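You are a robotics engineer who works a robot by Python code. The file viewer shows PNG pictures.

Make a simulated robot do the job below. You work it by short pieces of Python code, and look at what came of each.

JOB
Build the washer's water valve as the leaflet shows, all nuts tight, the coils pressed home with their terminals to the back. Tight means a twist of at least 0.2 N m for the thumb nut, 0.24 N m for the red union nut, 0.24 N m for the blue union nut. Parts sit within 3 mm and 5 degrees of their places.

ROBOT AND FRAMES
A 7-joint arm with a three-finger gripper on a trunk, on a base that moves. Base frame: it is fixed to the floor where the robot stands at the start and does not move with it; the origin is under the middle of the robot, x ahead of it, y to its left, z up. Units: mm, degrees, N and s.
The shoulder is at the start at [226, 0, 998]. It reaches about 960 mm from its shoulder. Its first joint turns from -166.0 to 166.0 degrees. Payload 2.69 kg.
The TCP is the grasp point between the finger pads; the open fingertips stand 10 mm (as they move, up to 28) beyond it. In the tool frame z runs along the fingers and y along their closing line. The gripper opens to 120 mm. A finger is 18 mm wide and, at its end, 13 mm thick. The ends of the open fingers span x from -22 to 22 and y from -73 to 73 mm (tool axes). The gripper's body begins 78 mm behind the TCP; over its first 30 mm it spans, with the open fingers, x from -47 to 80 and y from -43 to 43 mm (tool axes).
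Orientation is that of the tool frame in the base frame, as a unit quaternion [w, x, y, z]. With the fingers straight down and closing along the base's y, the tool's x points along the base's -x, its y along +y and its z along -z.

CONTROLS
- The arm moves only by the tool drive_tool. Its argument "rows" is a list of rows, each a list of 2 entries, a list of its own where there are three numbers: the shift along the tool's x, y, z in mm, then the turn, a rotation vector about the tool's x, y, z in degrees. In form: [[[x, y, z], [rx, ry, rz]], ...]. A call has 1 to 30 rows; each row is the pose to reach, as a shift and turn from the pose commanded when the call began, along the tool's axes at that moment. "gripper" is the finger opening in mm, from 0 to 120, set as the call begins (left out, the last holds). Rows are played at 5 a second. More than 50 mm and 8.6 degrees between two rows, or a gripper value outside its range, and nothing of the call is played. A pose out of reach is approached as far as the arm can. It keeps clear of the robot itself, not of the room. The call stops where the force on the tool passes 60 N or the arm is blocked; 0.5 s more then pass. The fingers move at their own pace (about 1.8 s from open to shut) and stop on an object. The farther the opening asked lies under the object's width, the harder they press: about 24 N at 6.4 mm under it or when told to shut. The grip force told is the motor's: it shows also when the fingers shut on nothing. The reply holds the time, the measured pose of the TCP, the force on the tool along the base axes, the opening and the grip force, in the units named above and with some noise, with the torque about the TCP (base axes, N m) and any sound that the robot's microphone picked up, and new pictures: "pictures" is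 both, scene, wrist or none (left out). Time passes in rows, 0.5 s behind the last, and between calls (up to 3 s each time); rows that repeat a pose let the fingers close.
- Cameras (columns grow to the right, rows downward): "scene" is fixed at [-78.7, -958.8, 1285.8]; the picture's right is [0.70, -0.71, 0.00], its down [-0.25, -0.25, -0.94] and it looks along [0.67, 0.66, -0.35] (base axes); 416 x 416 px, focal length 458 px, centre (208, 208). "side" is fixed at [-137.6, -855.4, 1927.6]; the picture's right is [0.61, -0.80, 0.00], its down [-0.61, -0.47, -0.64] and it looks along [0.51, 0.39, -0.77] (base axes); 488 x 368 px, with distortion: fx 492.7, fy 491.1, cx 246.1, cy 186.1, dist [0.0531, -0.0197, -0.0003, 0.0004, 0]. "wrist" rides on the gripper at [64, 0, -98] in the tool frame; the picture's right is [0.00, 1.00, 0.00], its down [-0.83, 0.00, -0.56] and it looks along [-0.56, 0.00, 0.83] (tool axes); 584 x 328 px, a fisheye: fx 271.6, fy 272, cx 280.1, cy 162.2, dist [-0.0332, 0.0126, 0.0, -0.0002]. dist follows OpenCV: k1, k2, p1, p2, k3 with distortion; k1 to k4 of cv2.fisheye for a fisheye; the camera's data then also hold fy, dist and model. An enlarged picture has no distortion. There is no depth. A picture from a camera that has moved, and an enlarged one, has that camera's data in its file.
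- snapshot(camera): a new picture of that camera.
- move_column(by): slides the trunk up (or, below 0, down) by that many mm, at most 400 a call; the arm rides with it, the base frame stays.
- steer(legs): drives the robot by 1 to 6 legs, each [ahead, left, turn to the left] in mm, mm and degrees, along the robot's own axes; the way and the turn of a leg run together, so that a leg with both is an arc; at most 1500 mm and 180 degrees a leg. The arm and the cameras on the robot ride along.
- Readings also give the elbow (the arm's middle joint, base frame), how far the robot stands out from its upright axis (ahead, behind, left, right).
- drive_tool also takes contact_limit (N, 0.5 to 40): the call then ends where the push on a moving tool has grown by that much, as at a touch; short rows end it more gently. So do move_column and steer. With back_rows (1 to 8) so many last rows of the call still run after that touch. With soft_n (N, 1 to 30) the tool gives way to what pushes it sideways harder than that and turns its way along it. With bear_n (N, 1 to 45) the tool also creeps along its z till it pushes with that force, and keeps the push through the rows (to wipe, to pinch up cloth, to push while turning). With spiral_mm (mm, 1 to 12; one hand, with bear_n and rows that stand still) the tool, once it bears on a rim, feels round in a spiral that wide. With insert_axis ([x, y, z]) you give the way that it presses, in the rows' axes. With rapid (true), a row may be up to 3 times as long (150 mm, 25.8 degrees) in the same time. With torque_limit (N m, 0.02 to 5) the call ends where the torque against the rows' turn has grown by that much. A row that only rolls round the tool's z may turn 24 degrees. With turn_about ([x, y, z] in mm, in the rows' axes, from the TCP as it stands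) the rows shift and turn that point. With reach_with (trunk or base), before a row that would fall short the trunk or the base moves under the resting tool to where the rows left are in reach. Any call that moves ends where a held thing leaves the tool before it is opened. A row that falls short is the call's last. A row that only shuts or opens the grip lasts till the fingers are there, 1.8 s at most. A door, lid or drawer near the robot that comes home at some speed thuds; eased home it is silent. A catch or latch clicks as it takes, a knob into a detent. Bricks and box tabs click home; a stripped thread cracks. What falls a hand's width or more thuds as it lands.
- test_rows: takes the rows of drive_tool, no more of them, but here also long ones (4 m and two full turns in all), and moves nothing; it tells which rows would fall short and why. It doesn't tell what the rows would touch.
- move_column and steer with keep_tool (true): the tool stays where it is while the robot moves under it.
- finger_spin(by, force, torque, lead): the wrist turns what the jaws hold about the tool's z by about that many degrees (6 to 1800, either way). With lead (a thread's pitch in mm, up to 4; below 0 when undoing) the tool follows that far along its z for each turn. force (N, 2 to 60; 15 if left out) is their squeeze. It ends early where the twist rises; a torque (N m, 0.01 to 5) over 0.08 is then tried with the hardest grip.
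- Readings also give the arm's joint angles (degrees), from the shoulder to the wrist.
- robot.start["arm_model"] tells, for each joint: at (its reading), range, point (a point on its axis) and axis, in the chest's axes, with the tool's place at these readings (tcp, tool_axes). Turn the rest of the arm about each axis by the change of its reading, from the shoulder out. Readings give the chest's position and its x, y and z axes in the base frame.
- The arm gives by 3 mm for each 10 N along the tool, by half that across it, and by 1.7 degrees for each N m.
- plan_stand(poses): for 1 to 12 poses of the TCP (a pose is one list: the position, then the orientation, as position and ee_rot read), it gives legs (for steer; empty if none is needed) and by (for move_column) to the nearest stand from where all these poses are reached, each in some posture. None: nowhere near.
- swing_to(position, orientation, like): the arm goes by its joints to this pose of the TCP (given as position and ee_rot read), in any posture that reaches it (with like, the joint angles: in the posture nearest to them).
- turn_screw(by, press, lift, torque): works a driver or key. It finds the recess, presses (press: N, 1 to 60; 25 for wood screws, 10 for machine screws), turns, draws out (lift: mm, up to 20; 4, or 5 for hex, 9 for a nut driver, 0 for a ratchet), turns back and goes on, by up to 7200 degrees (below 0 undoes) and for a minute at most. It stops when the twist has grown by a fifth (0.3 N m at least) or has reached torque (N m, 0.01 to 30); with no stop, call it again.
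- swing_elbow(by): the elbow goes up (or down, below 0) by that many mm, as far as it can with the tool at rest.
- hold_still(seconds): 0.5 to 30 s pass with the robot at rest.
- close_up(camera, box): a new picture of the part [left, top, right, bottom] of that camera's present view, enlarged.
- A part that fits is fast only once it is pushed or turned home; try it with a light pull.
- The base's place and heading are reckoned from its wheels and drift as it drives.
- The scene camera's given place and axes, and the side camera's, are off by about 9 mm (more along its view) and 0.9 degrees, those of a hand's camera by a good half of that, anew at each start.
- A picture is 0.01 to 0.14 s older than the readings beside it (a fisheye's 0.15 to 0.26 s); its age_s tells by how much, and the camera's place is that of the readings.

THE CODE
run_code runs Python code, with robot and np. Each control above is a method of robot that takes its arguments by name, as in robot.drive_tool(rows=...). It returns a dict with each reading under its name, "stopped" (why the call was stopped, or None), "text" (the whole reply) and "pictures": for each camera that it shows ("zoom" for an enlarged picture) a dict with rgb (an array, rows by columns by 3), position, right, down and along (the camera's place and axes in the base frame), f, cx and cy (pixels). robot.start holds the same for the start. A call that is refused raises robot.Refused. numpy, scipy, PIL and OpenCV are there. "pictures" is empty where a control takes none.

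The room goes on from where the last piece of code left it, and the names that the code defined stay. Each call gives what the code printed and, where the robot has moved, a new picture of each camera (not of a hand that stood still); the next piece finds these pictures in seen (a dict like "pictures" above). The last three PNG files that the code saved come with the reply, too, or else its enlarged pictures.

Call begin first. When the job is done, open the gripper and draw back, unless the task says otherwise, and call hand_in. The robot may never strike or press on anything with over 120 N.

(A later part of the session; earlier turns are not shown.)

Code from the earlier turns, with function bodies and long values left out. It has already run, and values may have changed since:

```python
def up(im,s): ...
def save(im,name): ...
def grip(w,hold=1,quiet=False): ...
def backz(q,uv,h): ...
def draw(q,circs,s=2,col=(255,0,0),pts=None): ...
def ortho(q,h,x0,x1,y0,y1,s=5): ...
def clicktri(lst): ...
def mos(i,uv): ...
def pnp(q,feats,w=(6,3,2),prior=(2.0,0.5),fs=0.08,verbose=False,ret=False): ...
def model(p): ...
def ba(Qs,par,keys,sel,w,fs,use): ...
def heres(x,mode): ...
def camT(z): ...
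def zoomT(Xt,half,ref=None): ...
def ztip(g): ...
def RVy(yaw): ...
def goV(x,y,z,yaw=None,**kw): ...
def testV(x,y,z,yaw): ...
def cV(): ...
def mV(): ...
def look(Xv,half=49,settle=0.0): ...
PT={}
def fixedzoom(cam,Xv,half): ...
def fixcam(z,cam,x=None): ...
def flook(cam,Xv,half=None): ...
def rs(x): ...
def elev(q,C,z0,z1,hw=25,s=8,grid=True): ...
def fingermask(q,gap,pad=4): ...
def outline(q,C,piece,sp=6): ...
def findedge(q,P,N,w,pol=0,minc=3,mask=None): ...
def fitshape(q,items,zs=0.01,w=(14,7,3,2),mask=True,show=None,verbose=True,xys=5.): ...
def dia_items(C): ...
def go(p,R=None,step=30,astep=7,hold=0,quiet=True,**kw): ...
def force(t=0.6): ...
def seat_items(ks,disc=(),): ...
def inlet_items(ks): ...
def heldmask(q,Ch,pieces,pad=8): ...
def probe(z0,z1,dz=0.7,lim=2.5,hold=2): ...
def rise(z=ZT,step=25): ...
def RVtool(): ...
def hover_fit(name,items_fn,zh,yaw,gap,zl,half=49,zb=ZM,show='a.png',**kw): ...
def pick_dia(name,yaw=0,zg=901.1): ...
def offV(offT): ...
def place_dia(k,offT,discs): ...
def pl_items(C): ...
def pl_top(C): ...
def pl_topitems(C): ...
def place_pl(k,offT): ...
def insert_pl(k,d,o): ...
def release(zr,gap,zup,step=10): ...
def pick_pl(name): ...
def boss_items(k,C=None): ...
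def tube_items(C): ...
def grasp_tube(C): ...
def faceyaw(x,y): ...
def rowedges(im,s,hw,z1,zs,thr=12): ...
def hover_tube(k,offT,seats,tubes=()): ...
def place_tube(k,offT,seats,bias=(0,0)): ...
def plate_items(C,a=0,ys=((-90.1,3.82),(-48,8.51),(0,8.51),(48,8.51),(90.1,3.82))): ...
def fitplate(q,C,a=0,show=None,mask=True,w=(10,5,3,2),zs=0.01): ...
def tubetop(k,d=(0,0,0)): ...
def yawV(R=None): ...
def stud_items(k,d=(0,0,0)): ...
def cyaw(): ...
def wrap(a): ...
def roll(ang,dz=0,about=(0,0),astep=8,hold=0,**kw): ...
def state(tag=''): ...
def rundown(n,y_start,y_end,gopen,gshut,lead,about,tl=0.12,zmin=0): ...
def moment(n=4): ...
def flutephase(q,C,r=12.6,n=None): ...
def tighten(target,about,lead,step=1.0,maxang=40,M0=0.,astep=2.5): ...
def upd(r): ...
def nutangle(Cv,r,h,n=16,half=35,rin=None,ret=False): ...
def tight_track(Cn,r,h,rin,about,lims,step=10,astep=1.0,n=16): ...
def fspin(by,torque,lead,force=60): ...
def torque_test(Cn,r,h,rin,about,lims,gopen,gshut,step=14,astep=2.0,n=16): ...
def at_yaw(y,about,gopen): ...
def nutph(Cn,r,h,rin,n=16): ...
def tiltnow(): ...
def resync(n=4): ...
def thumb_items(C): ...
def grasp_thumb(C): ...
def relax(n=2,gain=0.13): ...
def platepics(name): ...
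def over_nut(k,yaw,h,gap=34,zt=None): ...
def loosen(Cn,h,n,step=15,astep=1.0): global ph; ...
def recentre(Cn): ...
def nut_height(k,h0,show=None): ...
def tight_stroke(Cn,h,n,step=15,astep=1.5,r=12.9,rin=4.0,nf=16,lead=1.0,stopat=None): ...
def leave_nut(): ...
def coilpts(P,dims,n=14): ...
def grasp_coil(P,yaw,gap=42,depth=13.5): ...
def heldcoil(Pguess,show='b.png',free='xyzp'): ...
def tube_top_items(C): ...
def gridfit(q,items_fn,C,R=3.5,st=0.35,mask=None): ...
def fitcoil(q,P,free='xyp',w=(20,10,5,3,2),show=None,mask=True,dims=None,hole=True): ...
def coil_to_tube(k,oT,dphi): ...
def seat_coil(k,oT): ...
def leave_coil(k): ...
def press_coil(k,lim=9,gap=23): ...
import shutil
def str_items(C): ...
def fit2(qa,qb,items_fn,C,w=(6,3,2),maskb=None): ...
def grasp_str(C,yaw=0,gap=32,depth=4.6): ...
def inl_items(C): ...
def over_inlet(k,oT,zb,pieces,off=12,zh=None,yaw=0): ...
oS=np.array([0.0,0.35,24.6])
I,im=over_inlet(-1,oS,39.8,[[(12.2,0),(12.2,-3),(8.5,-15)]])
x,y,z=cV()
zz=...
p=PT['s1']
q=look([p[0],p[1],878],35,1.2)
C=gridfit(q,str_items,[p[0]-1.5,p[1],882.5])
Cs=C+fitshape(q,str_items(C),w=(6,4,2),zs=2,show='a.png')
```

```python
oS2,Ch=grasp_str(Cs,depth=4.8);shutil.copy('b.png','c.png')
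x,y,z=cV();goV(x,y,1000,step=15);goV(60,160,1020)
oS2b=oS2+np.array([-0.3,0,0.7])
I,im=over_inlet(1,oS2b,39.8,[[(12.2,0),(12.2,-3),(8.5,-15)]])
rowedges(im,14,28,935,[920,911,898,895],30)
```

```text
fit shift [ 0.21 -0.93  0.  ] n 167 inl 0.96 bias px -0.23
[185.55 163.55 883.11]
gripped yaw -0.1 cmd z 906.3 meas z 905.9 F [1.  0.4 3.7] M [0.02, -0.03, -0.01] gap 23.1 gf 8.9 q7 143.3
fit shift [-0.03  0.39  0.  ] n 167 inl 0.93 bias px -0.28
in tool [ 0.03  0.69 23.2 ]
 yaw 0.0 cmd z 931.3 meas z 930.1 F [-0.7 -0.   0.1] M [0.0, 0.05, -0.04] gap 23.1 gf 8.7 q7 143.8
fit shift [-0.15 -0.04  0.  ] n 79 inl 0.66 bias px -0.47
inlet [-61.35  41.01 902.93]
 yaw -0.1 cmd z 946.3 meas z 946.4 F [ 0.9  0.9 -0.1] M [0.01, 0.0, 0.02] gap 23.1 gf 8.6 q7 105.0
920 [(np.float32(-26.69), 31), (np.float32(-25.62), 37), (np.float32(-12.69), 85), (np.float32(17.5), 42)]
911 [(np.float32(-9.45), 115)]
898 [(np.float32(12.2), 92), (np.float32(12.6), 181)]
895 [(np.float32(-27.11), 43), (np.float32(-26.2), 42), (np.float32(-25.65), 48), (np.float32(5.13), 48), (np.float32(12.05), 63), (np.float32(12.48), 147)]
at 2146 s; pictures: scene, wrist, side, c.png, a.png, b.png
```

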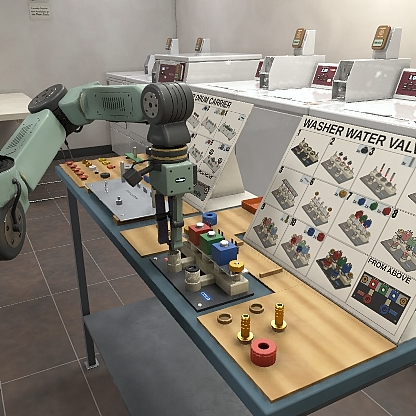

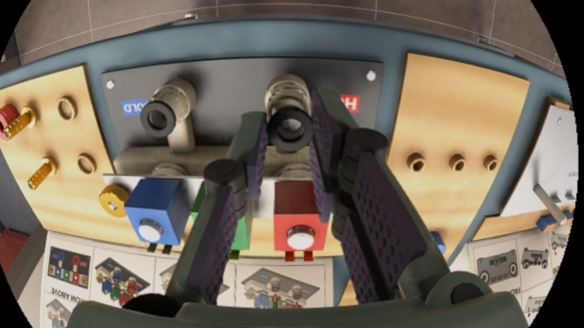

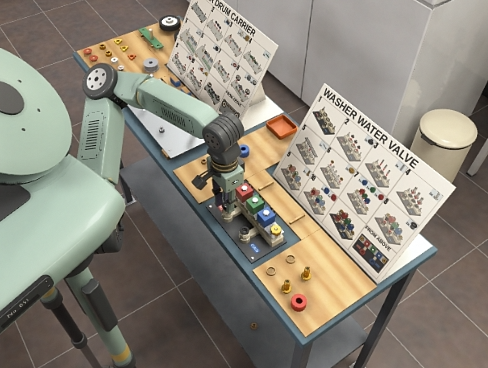

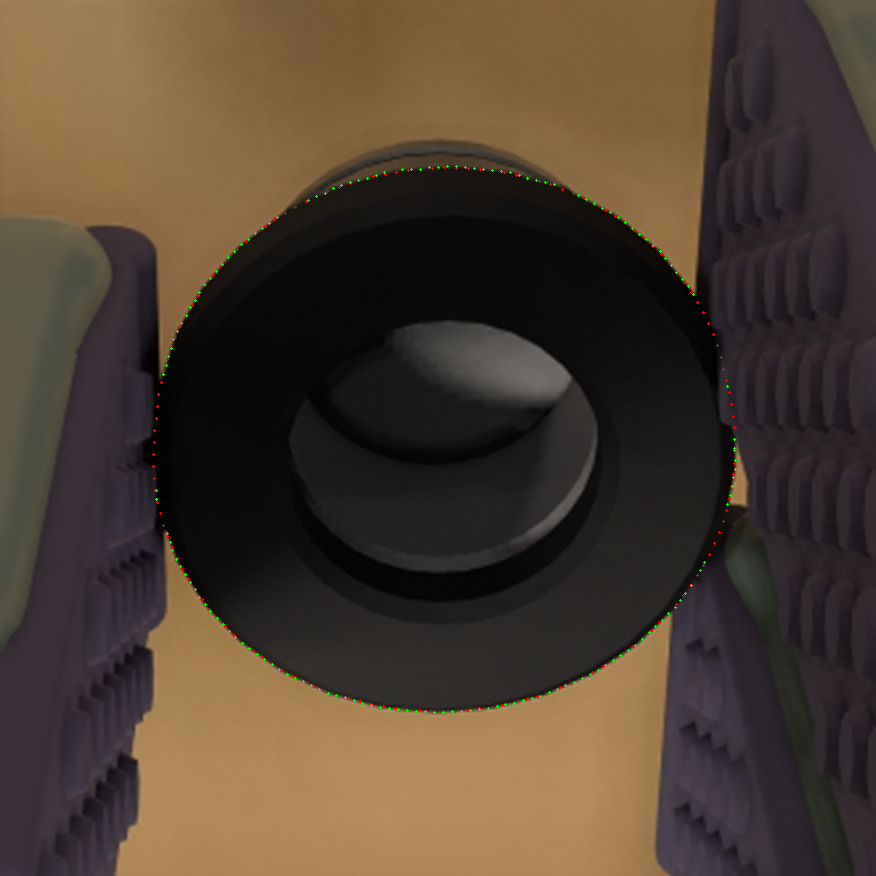

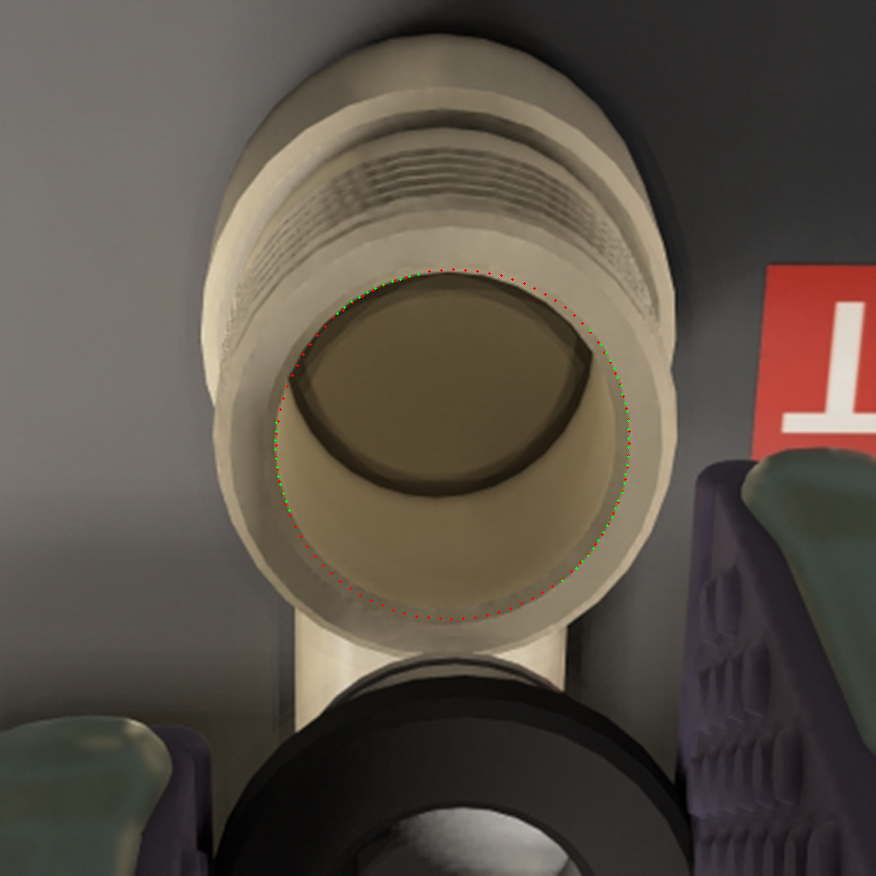

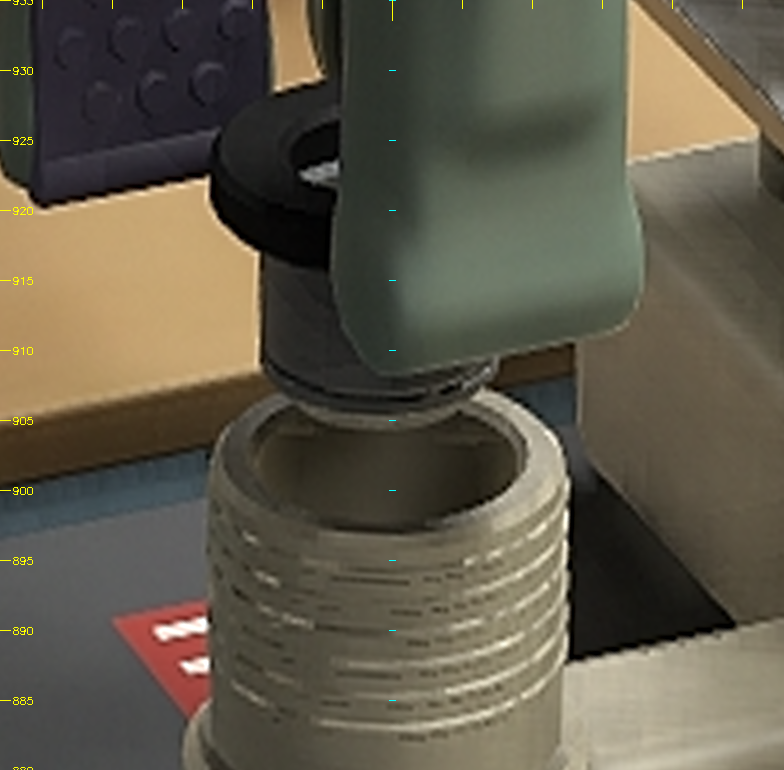

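```python
x,y,z=cV();goV(x+0.45,y-0.45,z,step=3)
zz,F=probe(943.5,933,1.5,lim=2.2)
if zz<934: zz,F=probe(932,927,0.6,lim=2.0)
state()
if zz<931.5:
    release(zz+0.6,31,955,step=6)
    q=look([-60,40,904],38,1.0);C=np.array([-61,40.3,906.]);print(C+fitshape(q,str_items(C),w=(20,10,5,2),show='c.png'))
    rise(1015);p=PT['barb2'];goV(p[0],p[1],1015,0,gripper=24);upd(robot.hold_still(seconds=0.6))
    save(np.hstack([elev(flook('scene',(-59.6,yy,900)),(-59.6,yy,0),880,925,22,14) for yy in (40,-40)]),'b.png')
    save(np.hstack([elev(flook('scene',(PT[n][0],PT[n][1],888)),(PT[n][0],PT[n][1],0),855,920,22,12) for n in ('barb1','barb2','rnut')]),'a.png')
```

```text
z 943.5 meas 942.6 F [-1.7 -0.6  0.1]
z 942.0 meas 940.6 F [-0.9  1.2 -0.2]
z 940.5 meas 939.8 F [-0.5 -0.1 -0.2]
z 939.0 meas 937.9 F [-0.8 -0.2  0.9]
z 937.5 meas 936.0 F [-1.8  1.3  0.5]
z 936.0 meas 935.0 F [-0.4  0.5  0.6]
z 934.5 meas 933.6 F [-0.9  0.3 -0.1]
z 933.0 meas 932.2 F [-0.5 -0.2 -0.1]
z 932.0 meas 932.5 F [ 0.1 -1.2 -0.2]
z 931.4 meas 929.6 F [ 0.1 -0.7  0.2]
z 930.8 meas 929.6 F [ 0.3 -0.9 -0.5]
z 930.2 meas 929.4 F [ 0.6 -1.   2.3]
 yaw 0.0 cmd z 930.2 meas z 929.4 F [0.5 0.1 2.4] M [-0.05, 0.02, 0.02] gap 23.1 gf 8.6 q7 104.5
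fit shift [0.21 0.09 0.  ] n 94 inl 0.71 bias px -0.24
[-60.79  40.39 906.  ]
at 2164 s; pictures: scene, wrist, side, c.png, b.png, a.png
```

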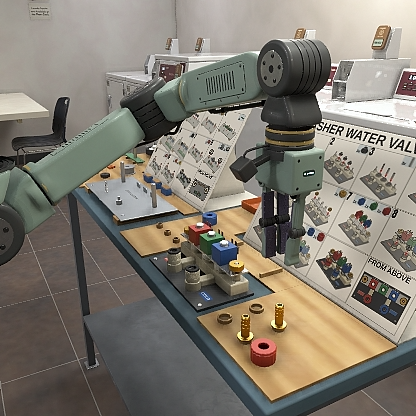

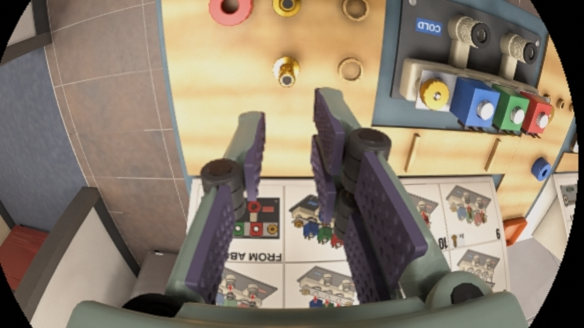

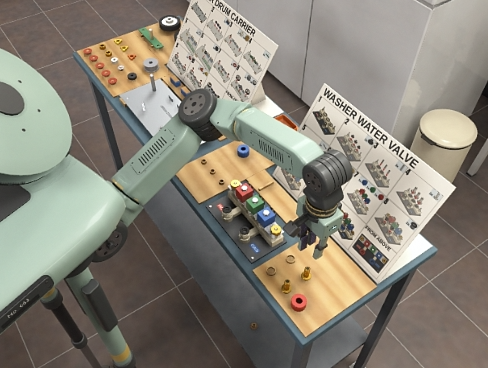

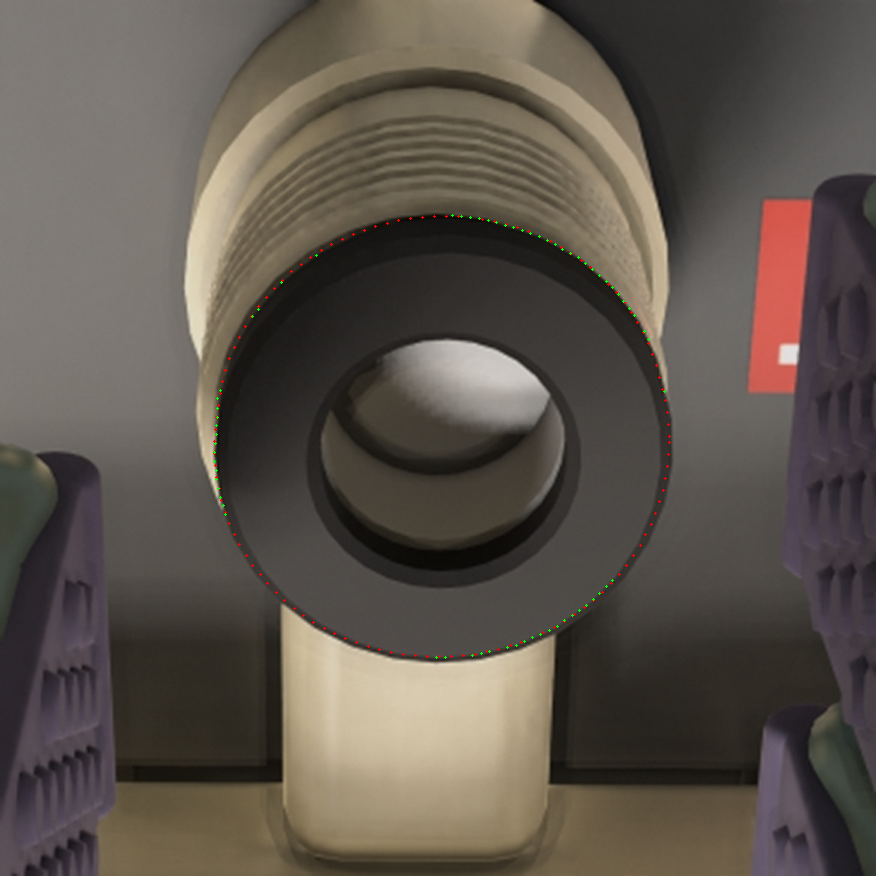

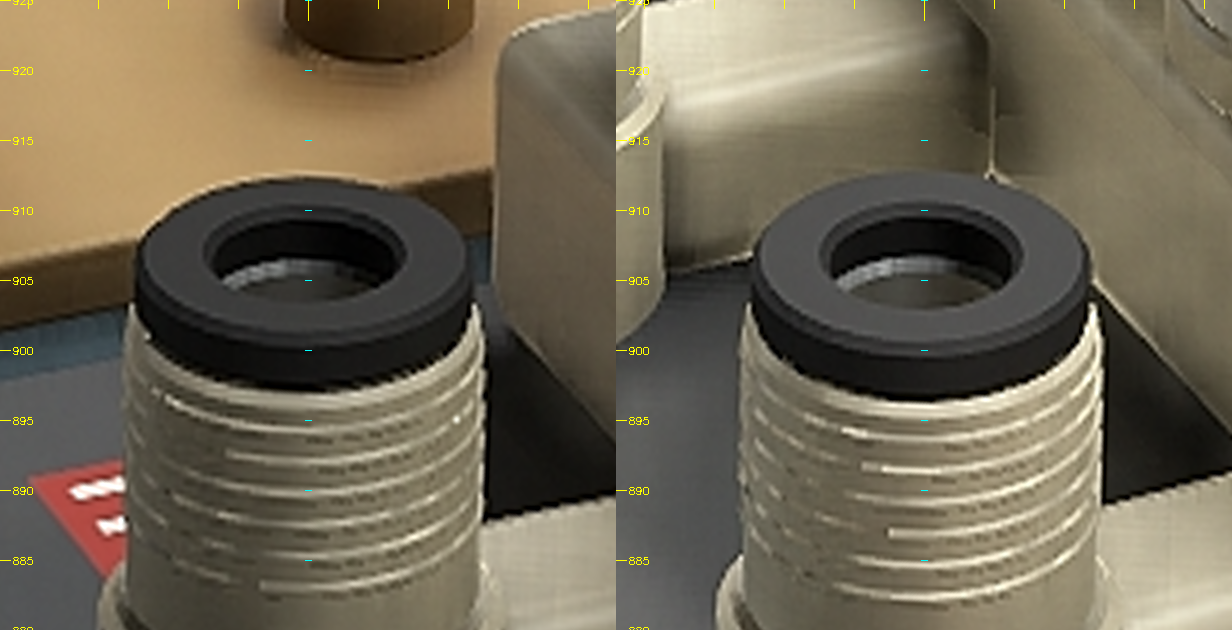

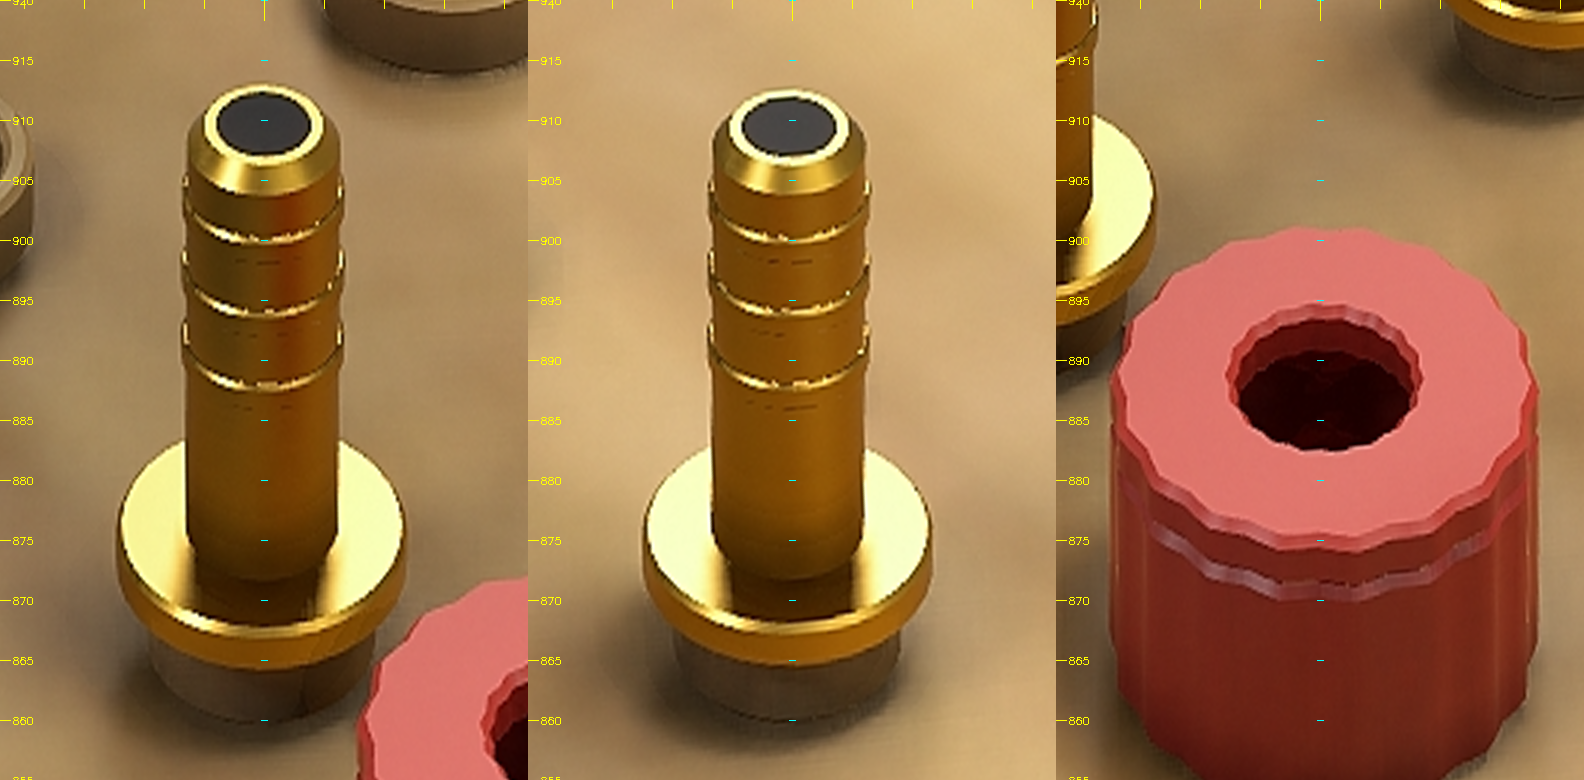

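```python
def barb_items(C): return [(C,[(4.0,0)],0),(C,[(12.0,-36.3),(12.0,-34.0),(11.6,-33.5)],0)]
def barb_top(C): return [(C,[(4.0,0)],0),(C,[(5.0,0)],0)]
def hover_barb(name,yaw=0):
    p=PT[name];rise(1015);goV(p[0],p[1],1015,yaw,gripper=24);goV(p[0],p[1],950,step=12,contact_limit=4)
    q=look([p[0],p[1],893],42,1.2);C=gridfit(q,barb_items,[p[0]-1,p[1],909.5]);C=C+fitshape(q,barb_items(C),w=(6,4,2),zs=2,show='a.png');print(C);return C
Cb=hover_barb('barb2')
```

```text
fit shift [ 0.18 -0.19 -0.49] n 117 inl 0.82 bias px 0.13
[  -2.4  -215.89  909.01]
at 2169 s; pictures: scene, wrist, side, a.png
```

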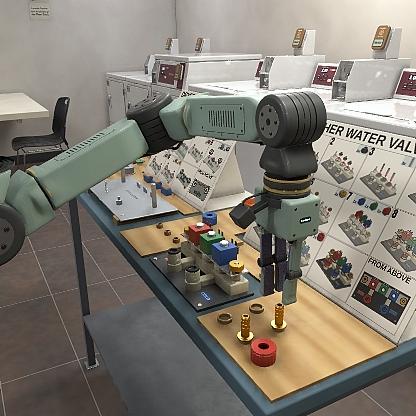

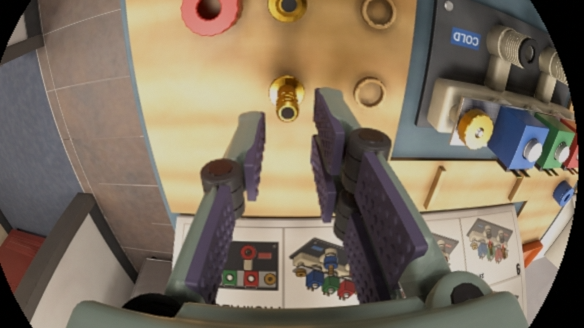

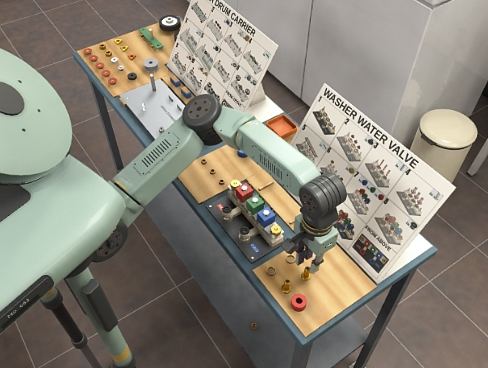

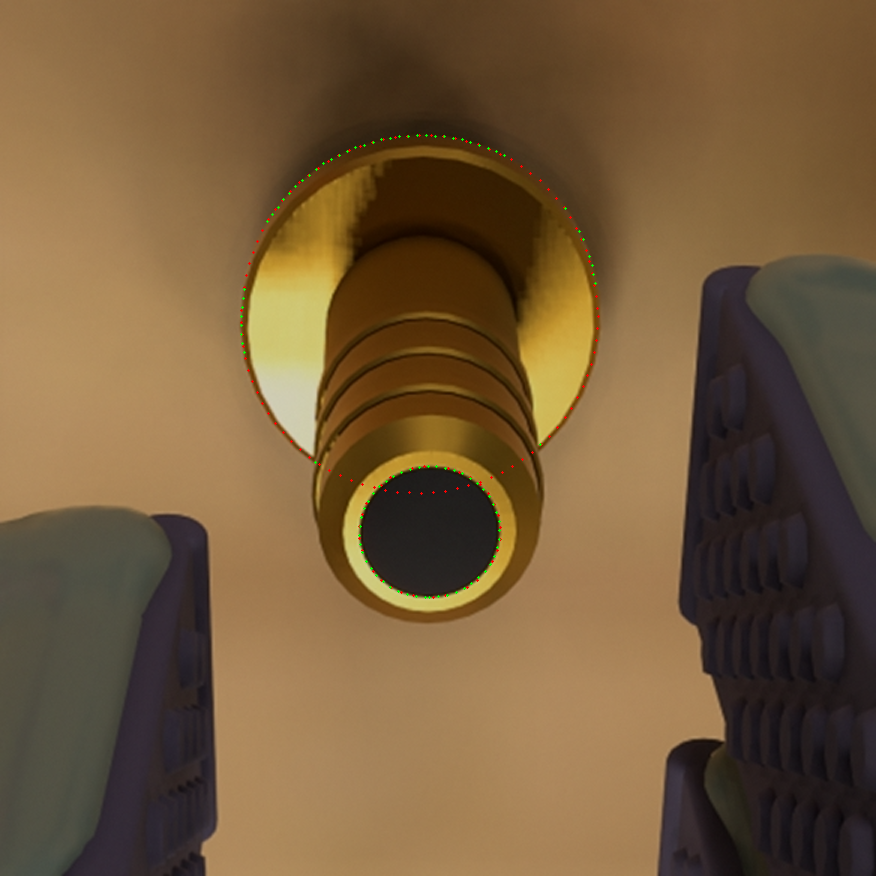

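```python
def grasp_barb(C,yaw=0):
    zt=C[2]+6;o=offV(np.array([0,0.6,0]))
    goV(C[0]-o[0],C[1]-o[1],zt,step=6,contact_limit=3)
    q=look([C[0],C[1],C[2]-14],50,1.2);C=C+fitshape(q,barb_items(C),w=(16,8,4,2),show='a.png');print(C)
    goV(C[0]-o[0],C[1]-o[1],zt,step=3);grip(16,3,quiet=True);grip(7.3,4,quiet=True);state('gripped')
    r=goV(C[0]-o[0],C[1]-o[1],zt+30,step=4,contact_limit=4);state()
    Ch=C+[0,0,30];q=look([C[0],C[1],Ch[2]-14],50,1.2)
    d=fitshape(q,barb_items(Ch),w=(14,7,3,2),show='b.png',mask=None)
    d1=fitshape(q,barb_items(Ch+d)[:1],w=(8,4,2),mask=None);d2=fitshape(q,barb_items(Ch+d)[1:],w=(8,4,2),mask=True)
    oT=RVtool().T@(Ch+d+d2-cV());print('in tool (flange axis, top z)',oT.round(2),'lean deg',np.degrees((d1-d2)[:2]/35).round(2))
    save(elev(flook('scene',Ch-[0,0,25]),Ch,Ch[2]-55,Ch[2]+5,30,12),'c.png')
    return oT,Ch
oB,Ch=grasp_barb(Cb)
```

```text
fit shift [-0.21  0.51 -0.  ] n 138 inl 0.83 bias px 0.53
[  -2.61 -215.38  909.01]
gripped yaw -0.1 cmd z 915.0 meas z 915.2 F [ 0.6 -0.6  0.3] M [0.01, -0.01, 0.02] gap 11.3 gf 11.5 q7 90.2
 yaw -0.1 cmd z 945.0 meas z 944.8 F [ 0.5 -0.3 -0.8] M [0.02, -0.03, -0.01] gap 11.3 gf 11.7 q7 91.0
fit shift [ 0.02 -0.08 -0.  ] n 89 inl 0.88 bias px 0.36
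fit shift [-0.02 -0.03 -0.  ] n 49 inl 1.0 bias px 0.38
fit shift [-0.01  0.14  0.  ] n 36 inl 1.0 bias px 0.02
in tool (flange axis, top z) [-0.01  0.66  6.  ] lean deg [-0.01 -0.28]
at 2178 s; pictures: scene, wrist, side, a.png, b.png, c.png
```

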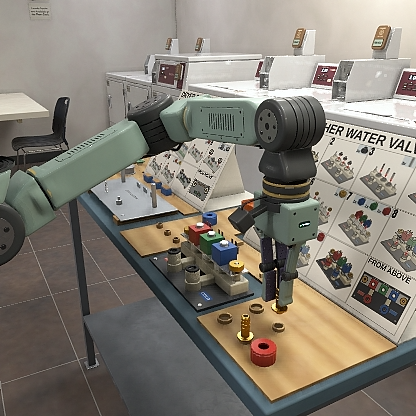

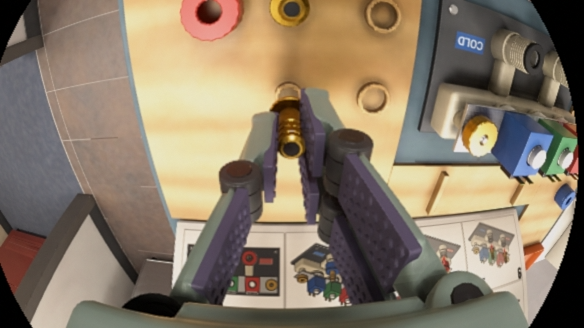

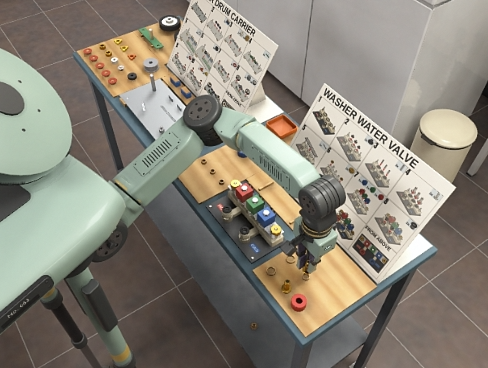

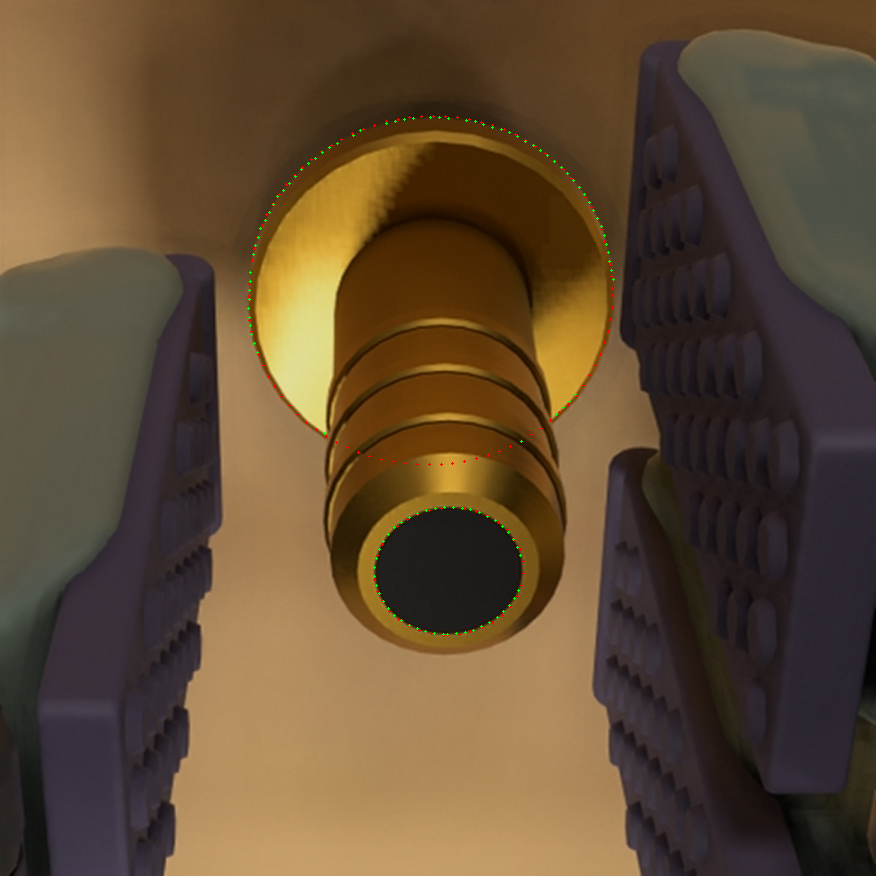

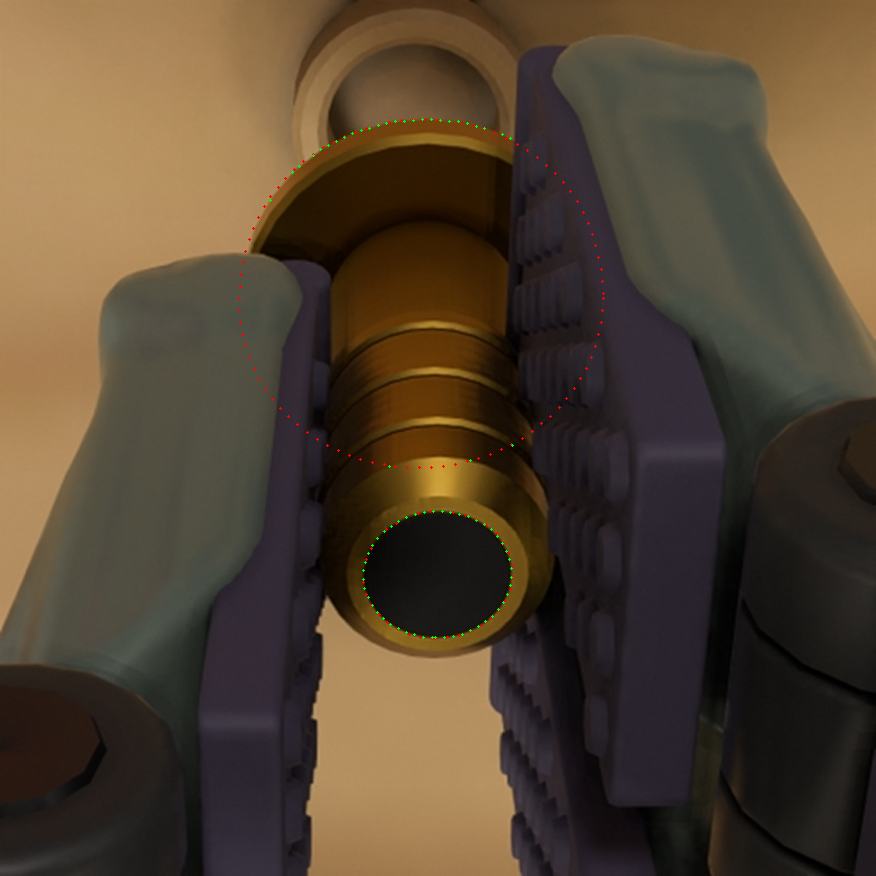

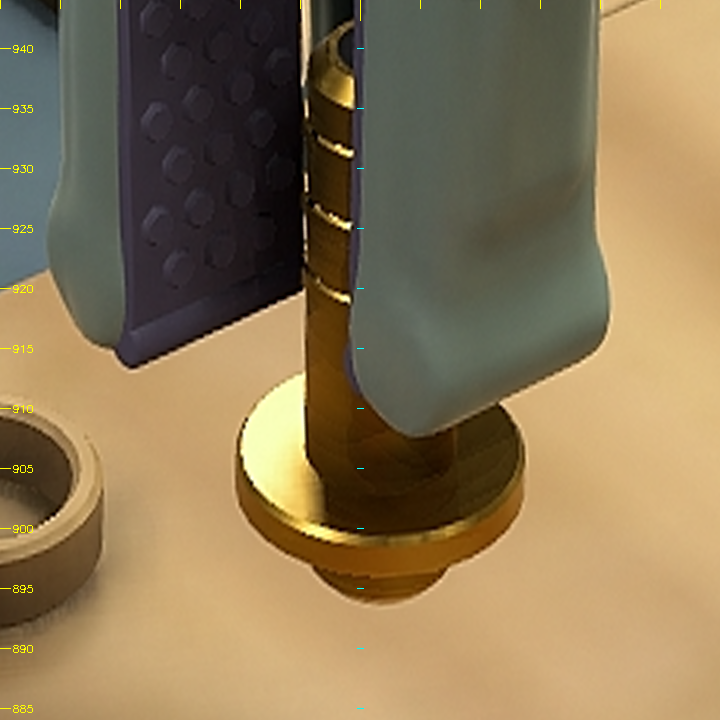

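```python
def str_items2(C): return [(C,[(12.15,-3.0),(12.15,-0.6),(11.6,0)],0),(C,[(7.2,0)],0)]
def barb_over(k,oT):
    rise(1025);goV(-42,40*k,1025,0);goV(-42,40*k,972,step=12,contact_limit=4)
    q=look([-60.5,40*k,903],38,1.2);m=heldmask(q,cV()+offV(oT),[[(12.2,-33.5),(12.2,-36.5),(6,-43)]])
    C=gridfit(q,str_items,[-61,40*k,906],mask=m);I=C+fitshape(q,str_items(C),w=(4,3,2),mask=m,show='a.png');print('strainer',I)
    o=offV(oT);goV(I[0]-o[0],I[1]-o[1],972,step=8,contact_limit=3);goV(I[0]-o[0],I[1]-o[1],906+49.2+4,step=5,contact_limit=3);upd(robot.hold_still(seconds=1))
    im=elev(flook('scene',(-59.6,40*k,910)),(-59.6,40*k,0),885,935,24,14);save(im,'b.png');state()
    rowedges(im,14,24,935,[919,918,905,904],25)
    return I
I=barb_over(-1,oB)
```

```text
fit shift [-0.07 -0.1   0.  ] n 142 inl 1.0 bias px -0.27
strainer [-61.07 -39.75 906.  ]
 yaw -0.2 cmd z 959.2 meas z 956.9 F [-0.2  0.3 -0.5] M [0.0, 0.01, -0.01] gap 11.3 gf 11.8 q7 91.5
919 [(np.float32(-20.65), 31), (np.float32(-12.02), 28), (np.float32(-11.63), 149), (np.float32(-11.09), 78)]
918 [(np.float32(-12.03), 28), (np.float32(-11.66), 119), (np.float32(-10.7), 53), (np.float32(-6.13), 26), (np.float32(12.29), 46)]
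905 [(np.float32(-23.11), 31), (np.float32(-22.5), 26), (np.float32(-21.65), 40), (np.float32(-18.55), 83), (np.float32(12.01), 87), (np.float32(12.43), 34)]
904 [(np.float32(-18.69), 38), (np.float32(12.71), 63)]
at 2188 s; pictures: scene, wrist, side, a.png, b.png
```

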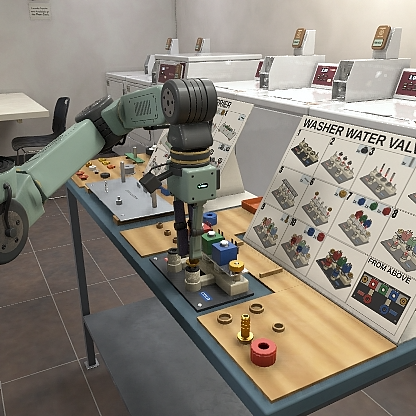

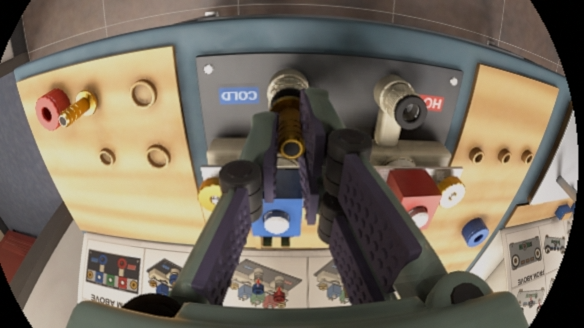

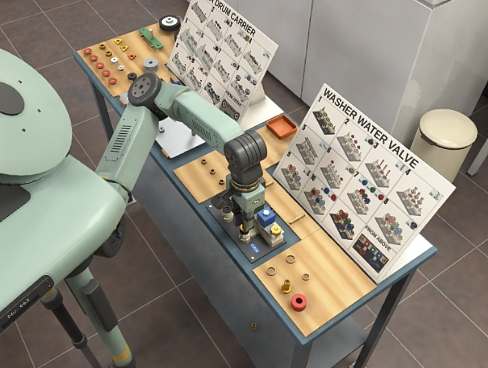

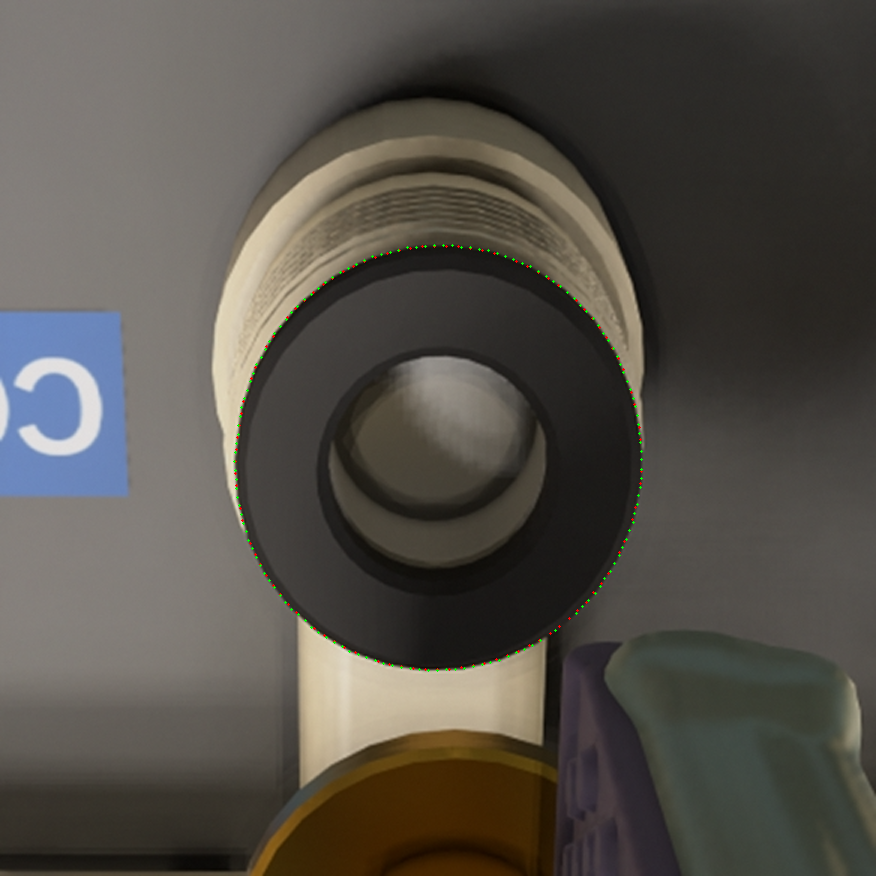

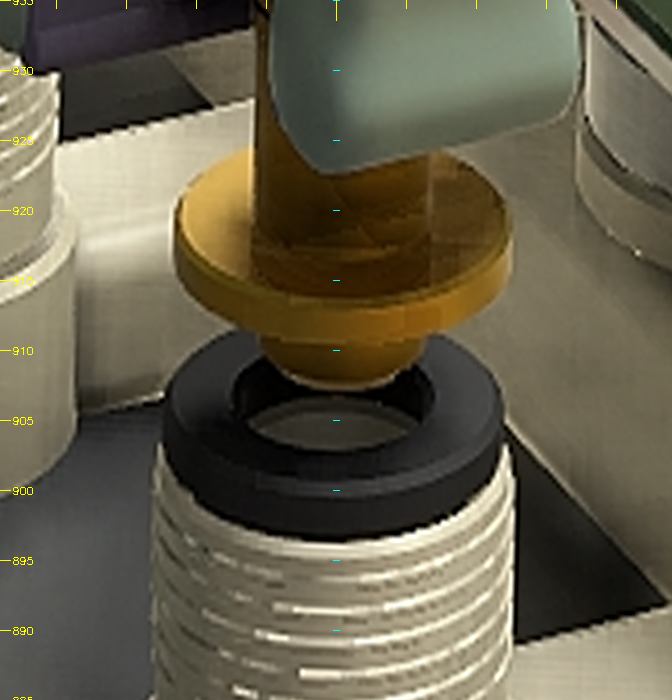

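```python
x,y,z=cV();goV(x-0.55,y+0.1,z,step=3)
def seat_barb(k):
    zz,F=probe(957,950.9,1.0,lim=2.2)
    if zz<951.5: zz,F=probe(950.2,946,0.6,lim=2.5)
    upd(robot.hold_still(seconds=0.6))
    im=elev(flook('scene',(-59.6,40*k,910)),(-59.6,40*k,0),885,935,24,14);save(im,'b.png');state()
    q=look([-60.5,40*k,912],45);save(up(q['rgb'],1.3),'a.png')
    return zz
zz=seat_barb(-1)
```

```text
z 957.0 meas 954.9 F [-0.3  0.5 -0.2]
z 956.0 meas 954.6 F [ 0.1  0.3 -0.6]
z 955.0 meas 953.1 F [-0.3  0.3  1.7]
z 954.0 meas 954.6 F [-0.4 -1.   1. ]
z 953.0 meas 952.1 F [-0.8 -0.1  0.9]
z 952.0 meas 951.1 F [-0.4 -0.   0.3]
z 951.0 meas 950.6 F [-0.3  0.1  0.3]
z 950.2 meas 949.6 F [ 0.2 -0.6  0.1]
z 949.6 meas 948.6 F [ 0.6 -0.1  1.3]
z 949.0 meas 948.6 F [ 0.3 -0.2  0.8]
z 948.4 meas 948.2 F [0.4 1.2 4.1]
 yaw -0.2 cmd z 948.4 meas z 948.2 F [0.5 1.5 1.9] M [0.05, -0.07, 0.01] gap 11.3 gf 11.9 q7 91.2
at 2198 s; pictures: scene, wrist, side, b.png, a.png
```

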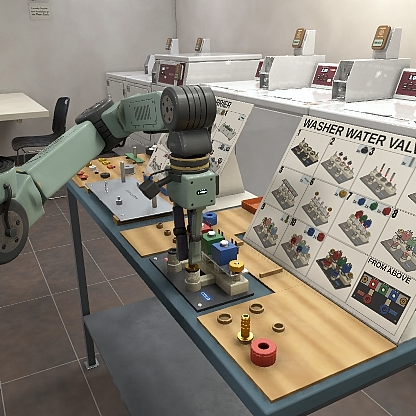

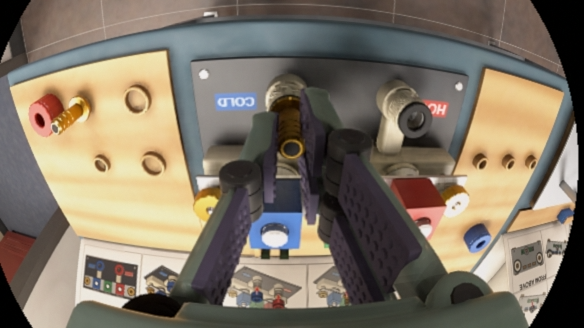

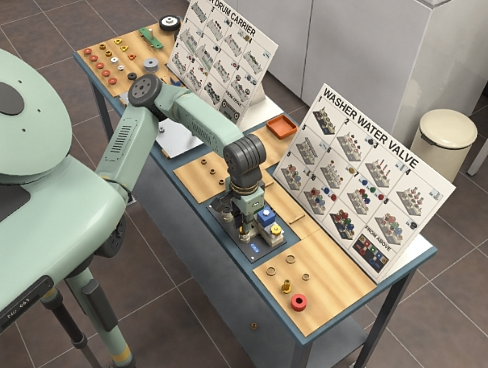

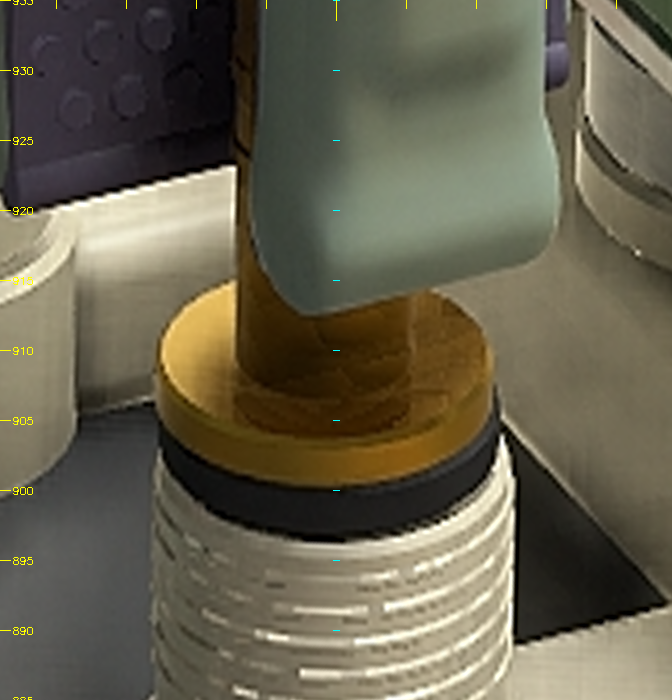

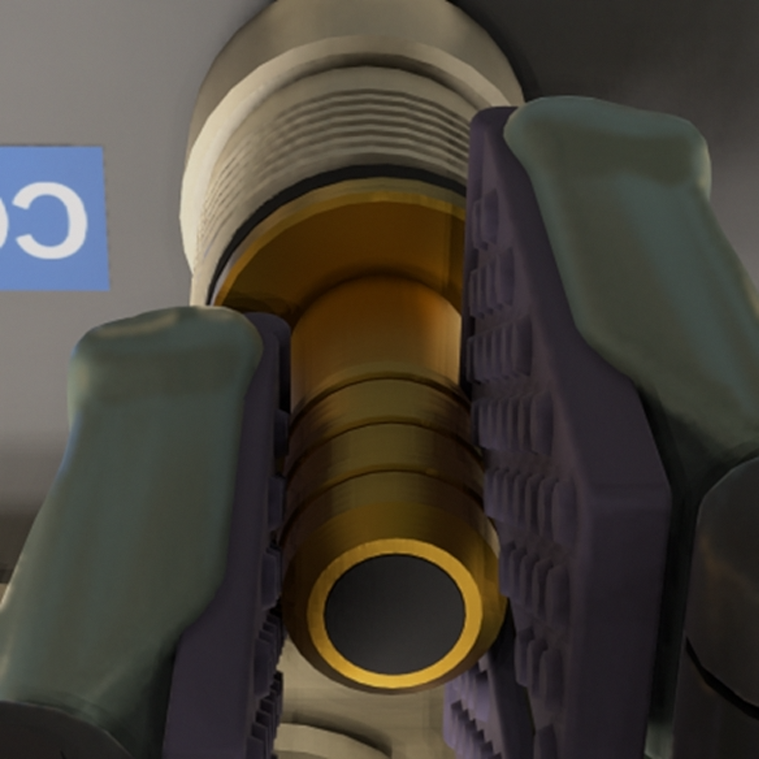

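```python
x,y,z=cV();goV(x+0.5,y+0.1,949.1,step=3,hold=3);goV(x+0.5,y+0.1,948.7,step=3,hold=2);state()
def leave_barb(k):
    x,y,z=cV();grip(24,4,quiet=True);goV(x,y,985,step=6)
    q=look([-60.5,40*k,920],45,1.2);C=np.array([-61,40*k+.3,942.4]);C=C+fitshape(q,barb_items(C),w=(16,8,4,2),show='a.png');print(C)
    rise(1020)
    im=elev(flook('scene',(-59.6,40*k,918)),(-59.6,40*k,0),885,950,24,12);save(im,'b.png');rowedges(im,12,24,950,[930,908,904.5,897],25)
leave_barb(-1)
```

```text
yaw -0.2 cmd z 948.7 meas z 948.6 F [-0.9 -0.4  1.4] M [0.01, 0.02, -0.01] gap 11.3 gf 12.2 q7 91.3
fit shift [0.12 0.15 0.  ] n 106 inl 0.82 bias px -0.12
[-60.88 -39.55 942.4 ]
930 [(np.float32(-22.97), 28), (np.float32(-22.46), 44), (np.float32(-22.11), 34), (np.float32(-21.23), 38), (np.float32(-20.25), 58), (np.float32(-19.84), 170), (np.float32(-0.29), 25), (np.float32(5.67), 34), (np.float32(6.08), 33), (np.float32(6.85), 26), (np.float32(17.81), 44), (np.float32(22.19), 30)]
908 [(np.float32(-18.68), 37), (np.float32(-12.2), 39), (np.float32(-11.82), 43), (np.float32(-10.98), 56), (np.float32(-6.29), 32), (np.float32(5.62), 42), (np.float32(11.29), 70)]
904.5 [(np.float32(-18.6), 45), (np.float32(11.7), 26), (np.float32(12.25), 58)]
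897 [(np.float32(-11.09), 31), (np.float32(-10.65), 26), (np.float32(-4.88), 26), (np.float32(4.22), 25), (np.float32(5.43), 49), (np.float32(11.17), 25), (np.float32(12.09), 60), (np.float32(12.57), 154)]
at 2205 s; pictures: scene, wrist, side, a.png, b.png
```

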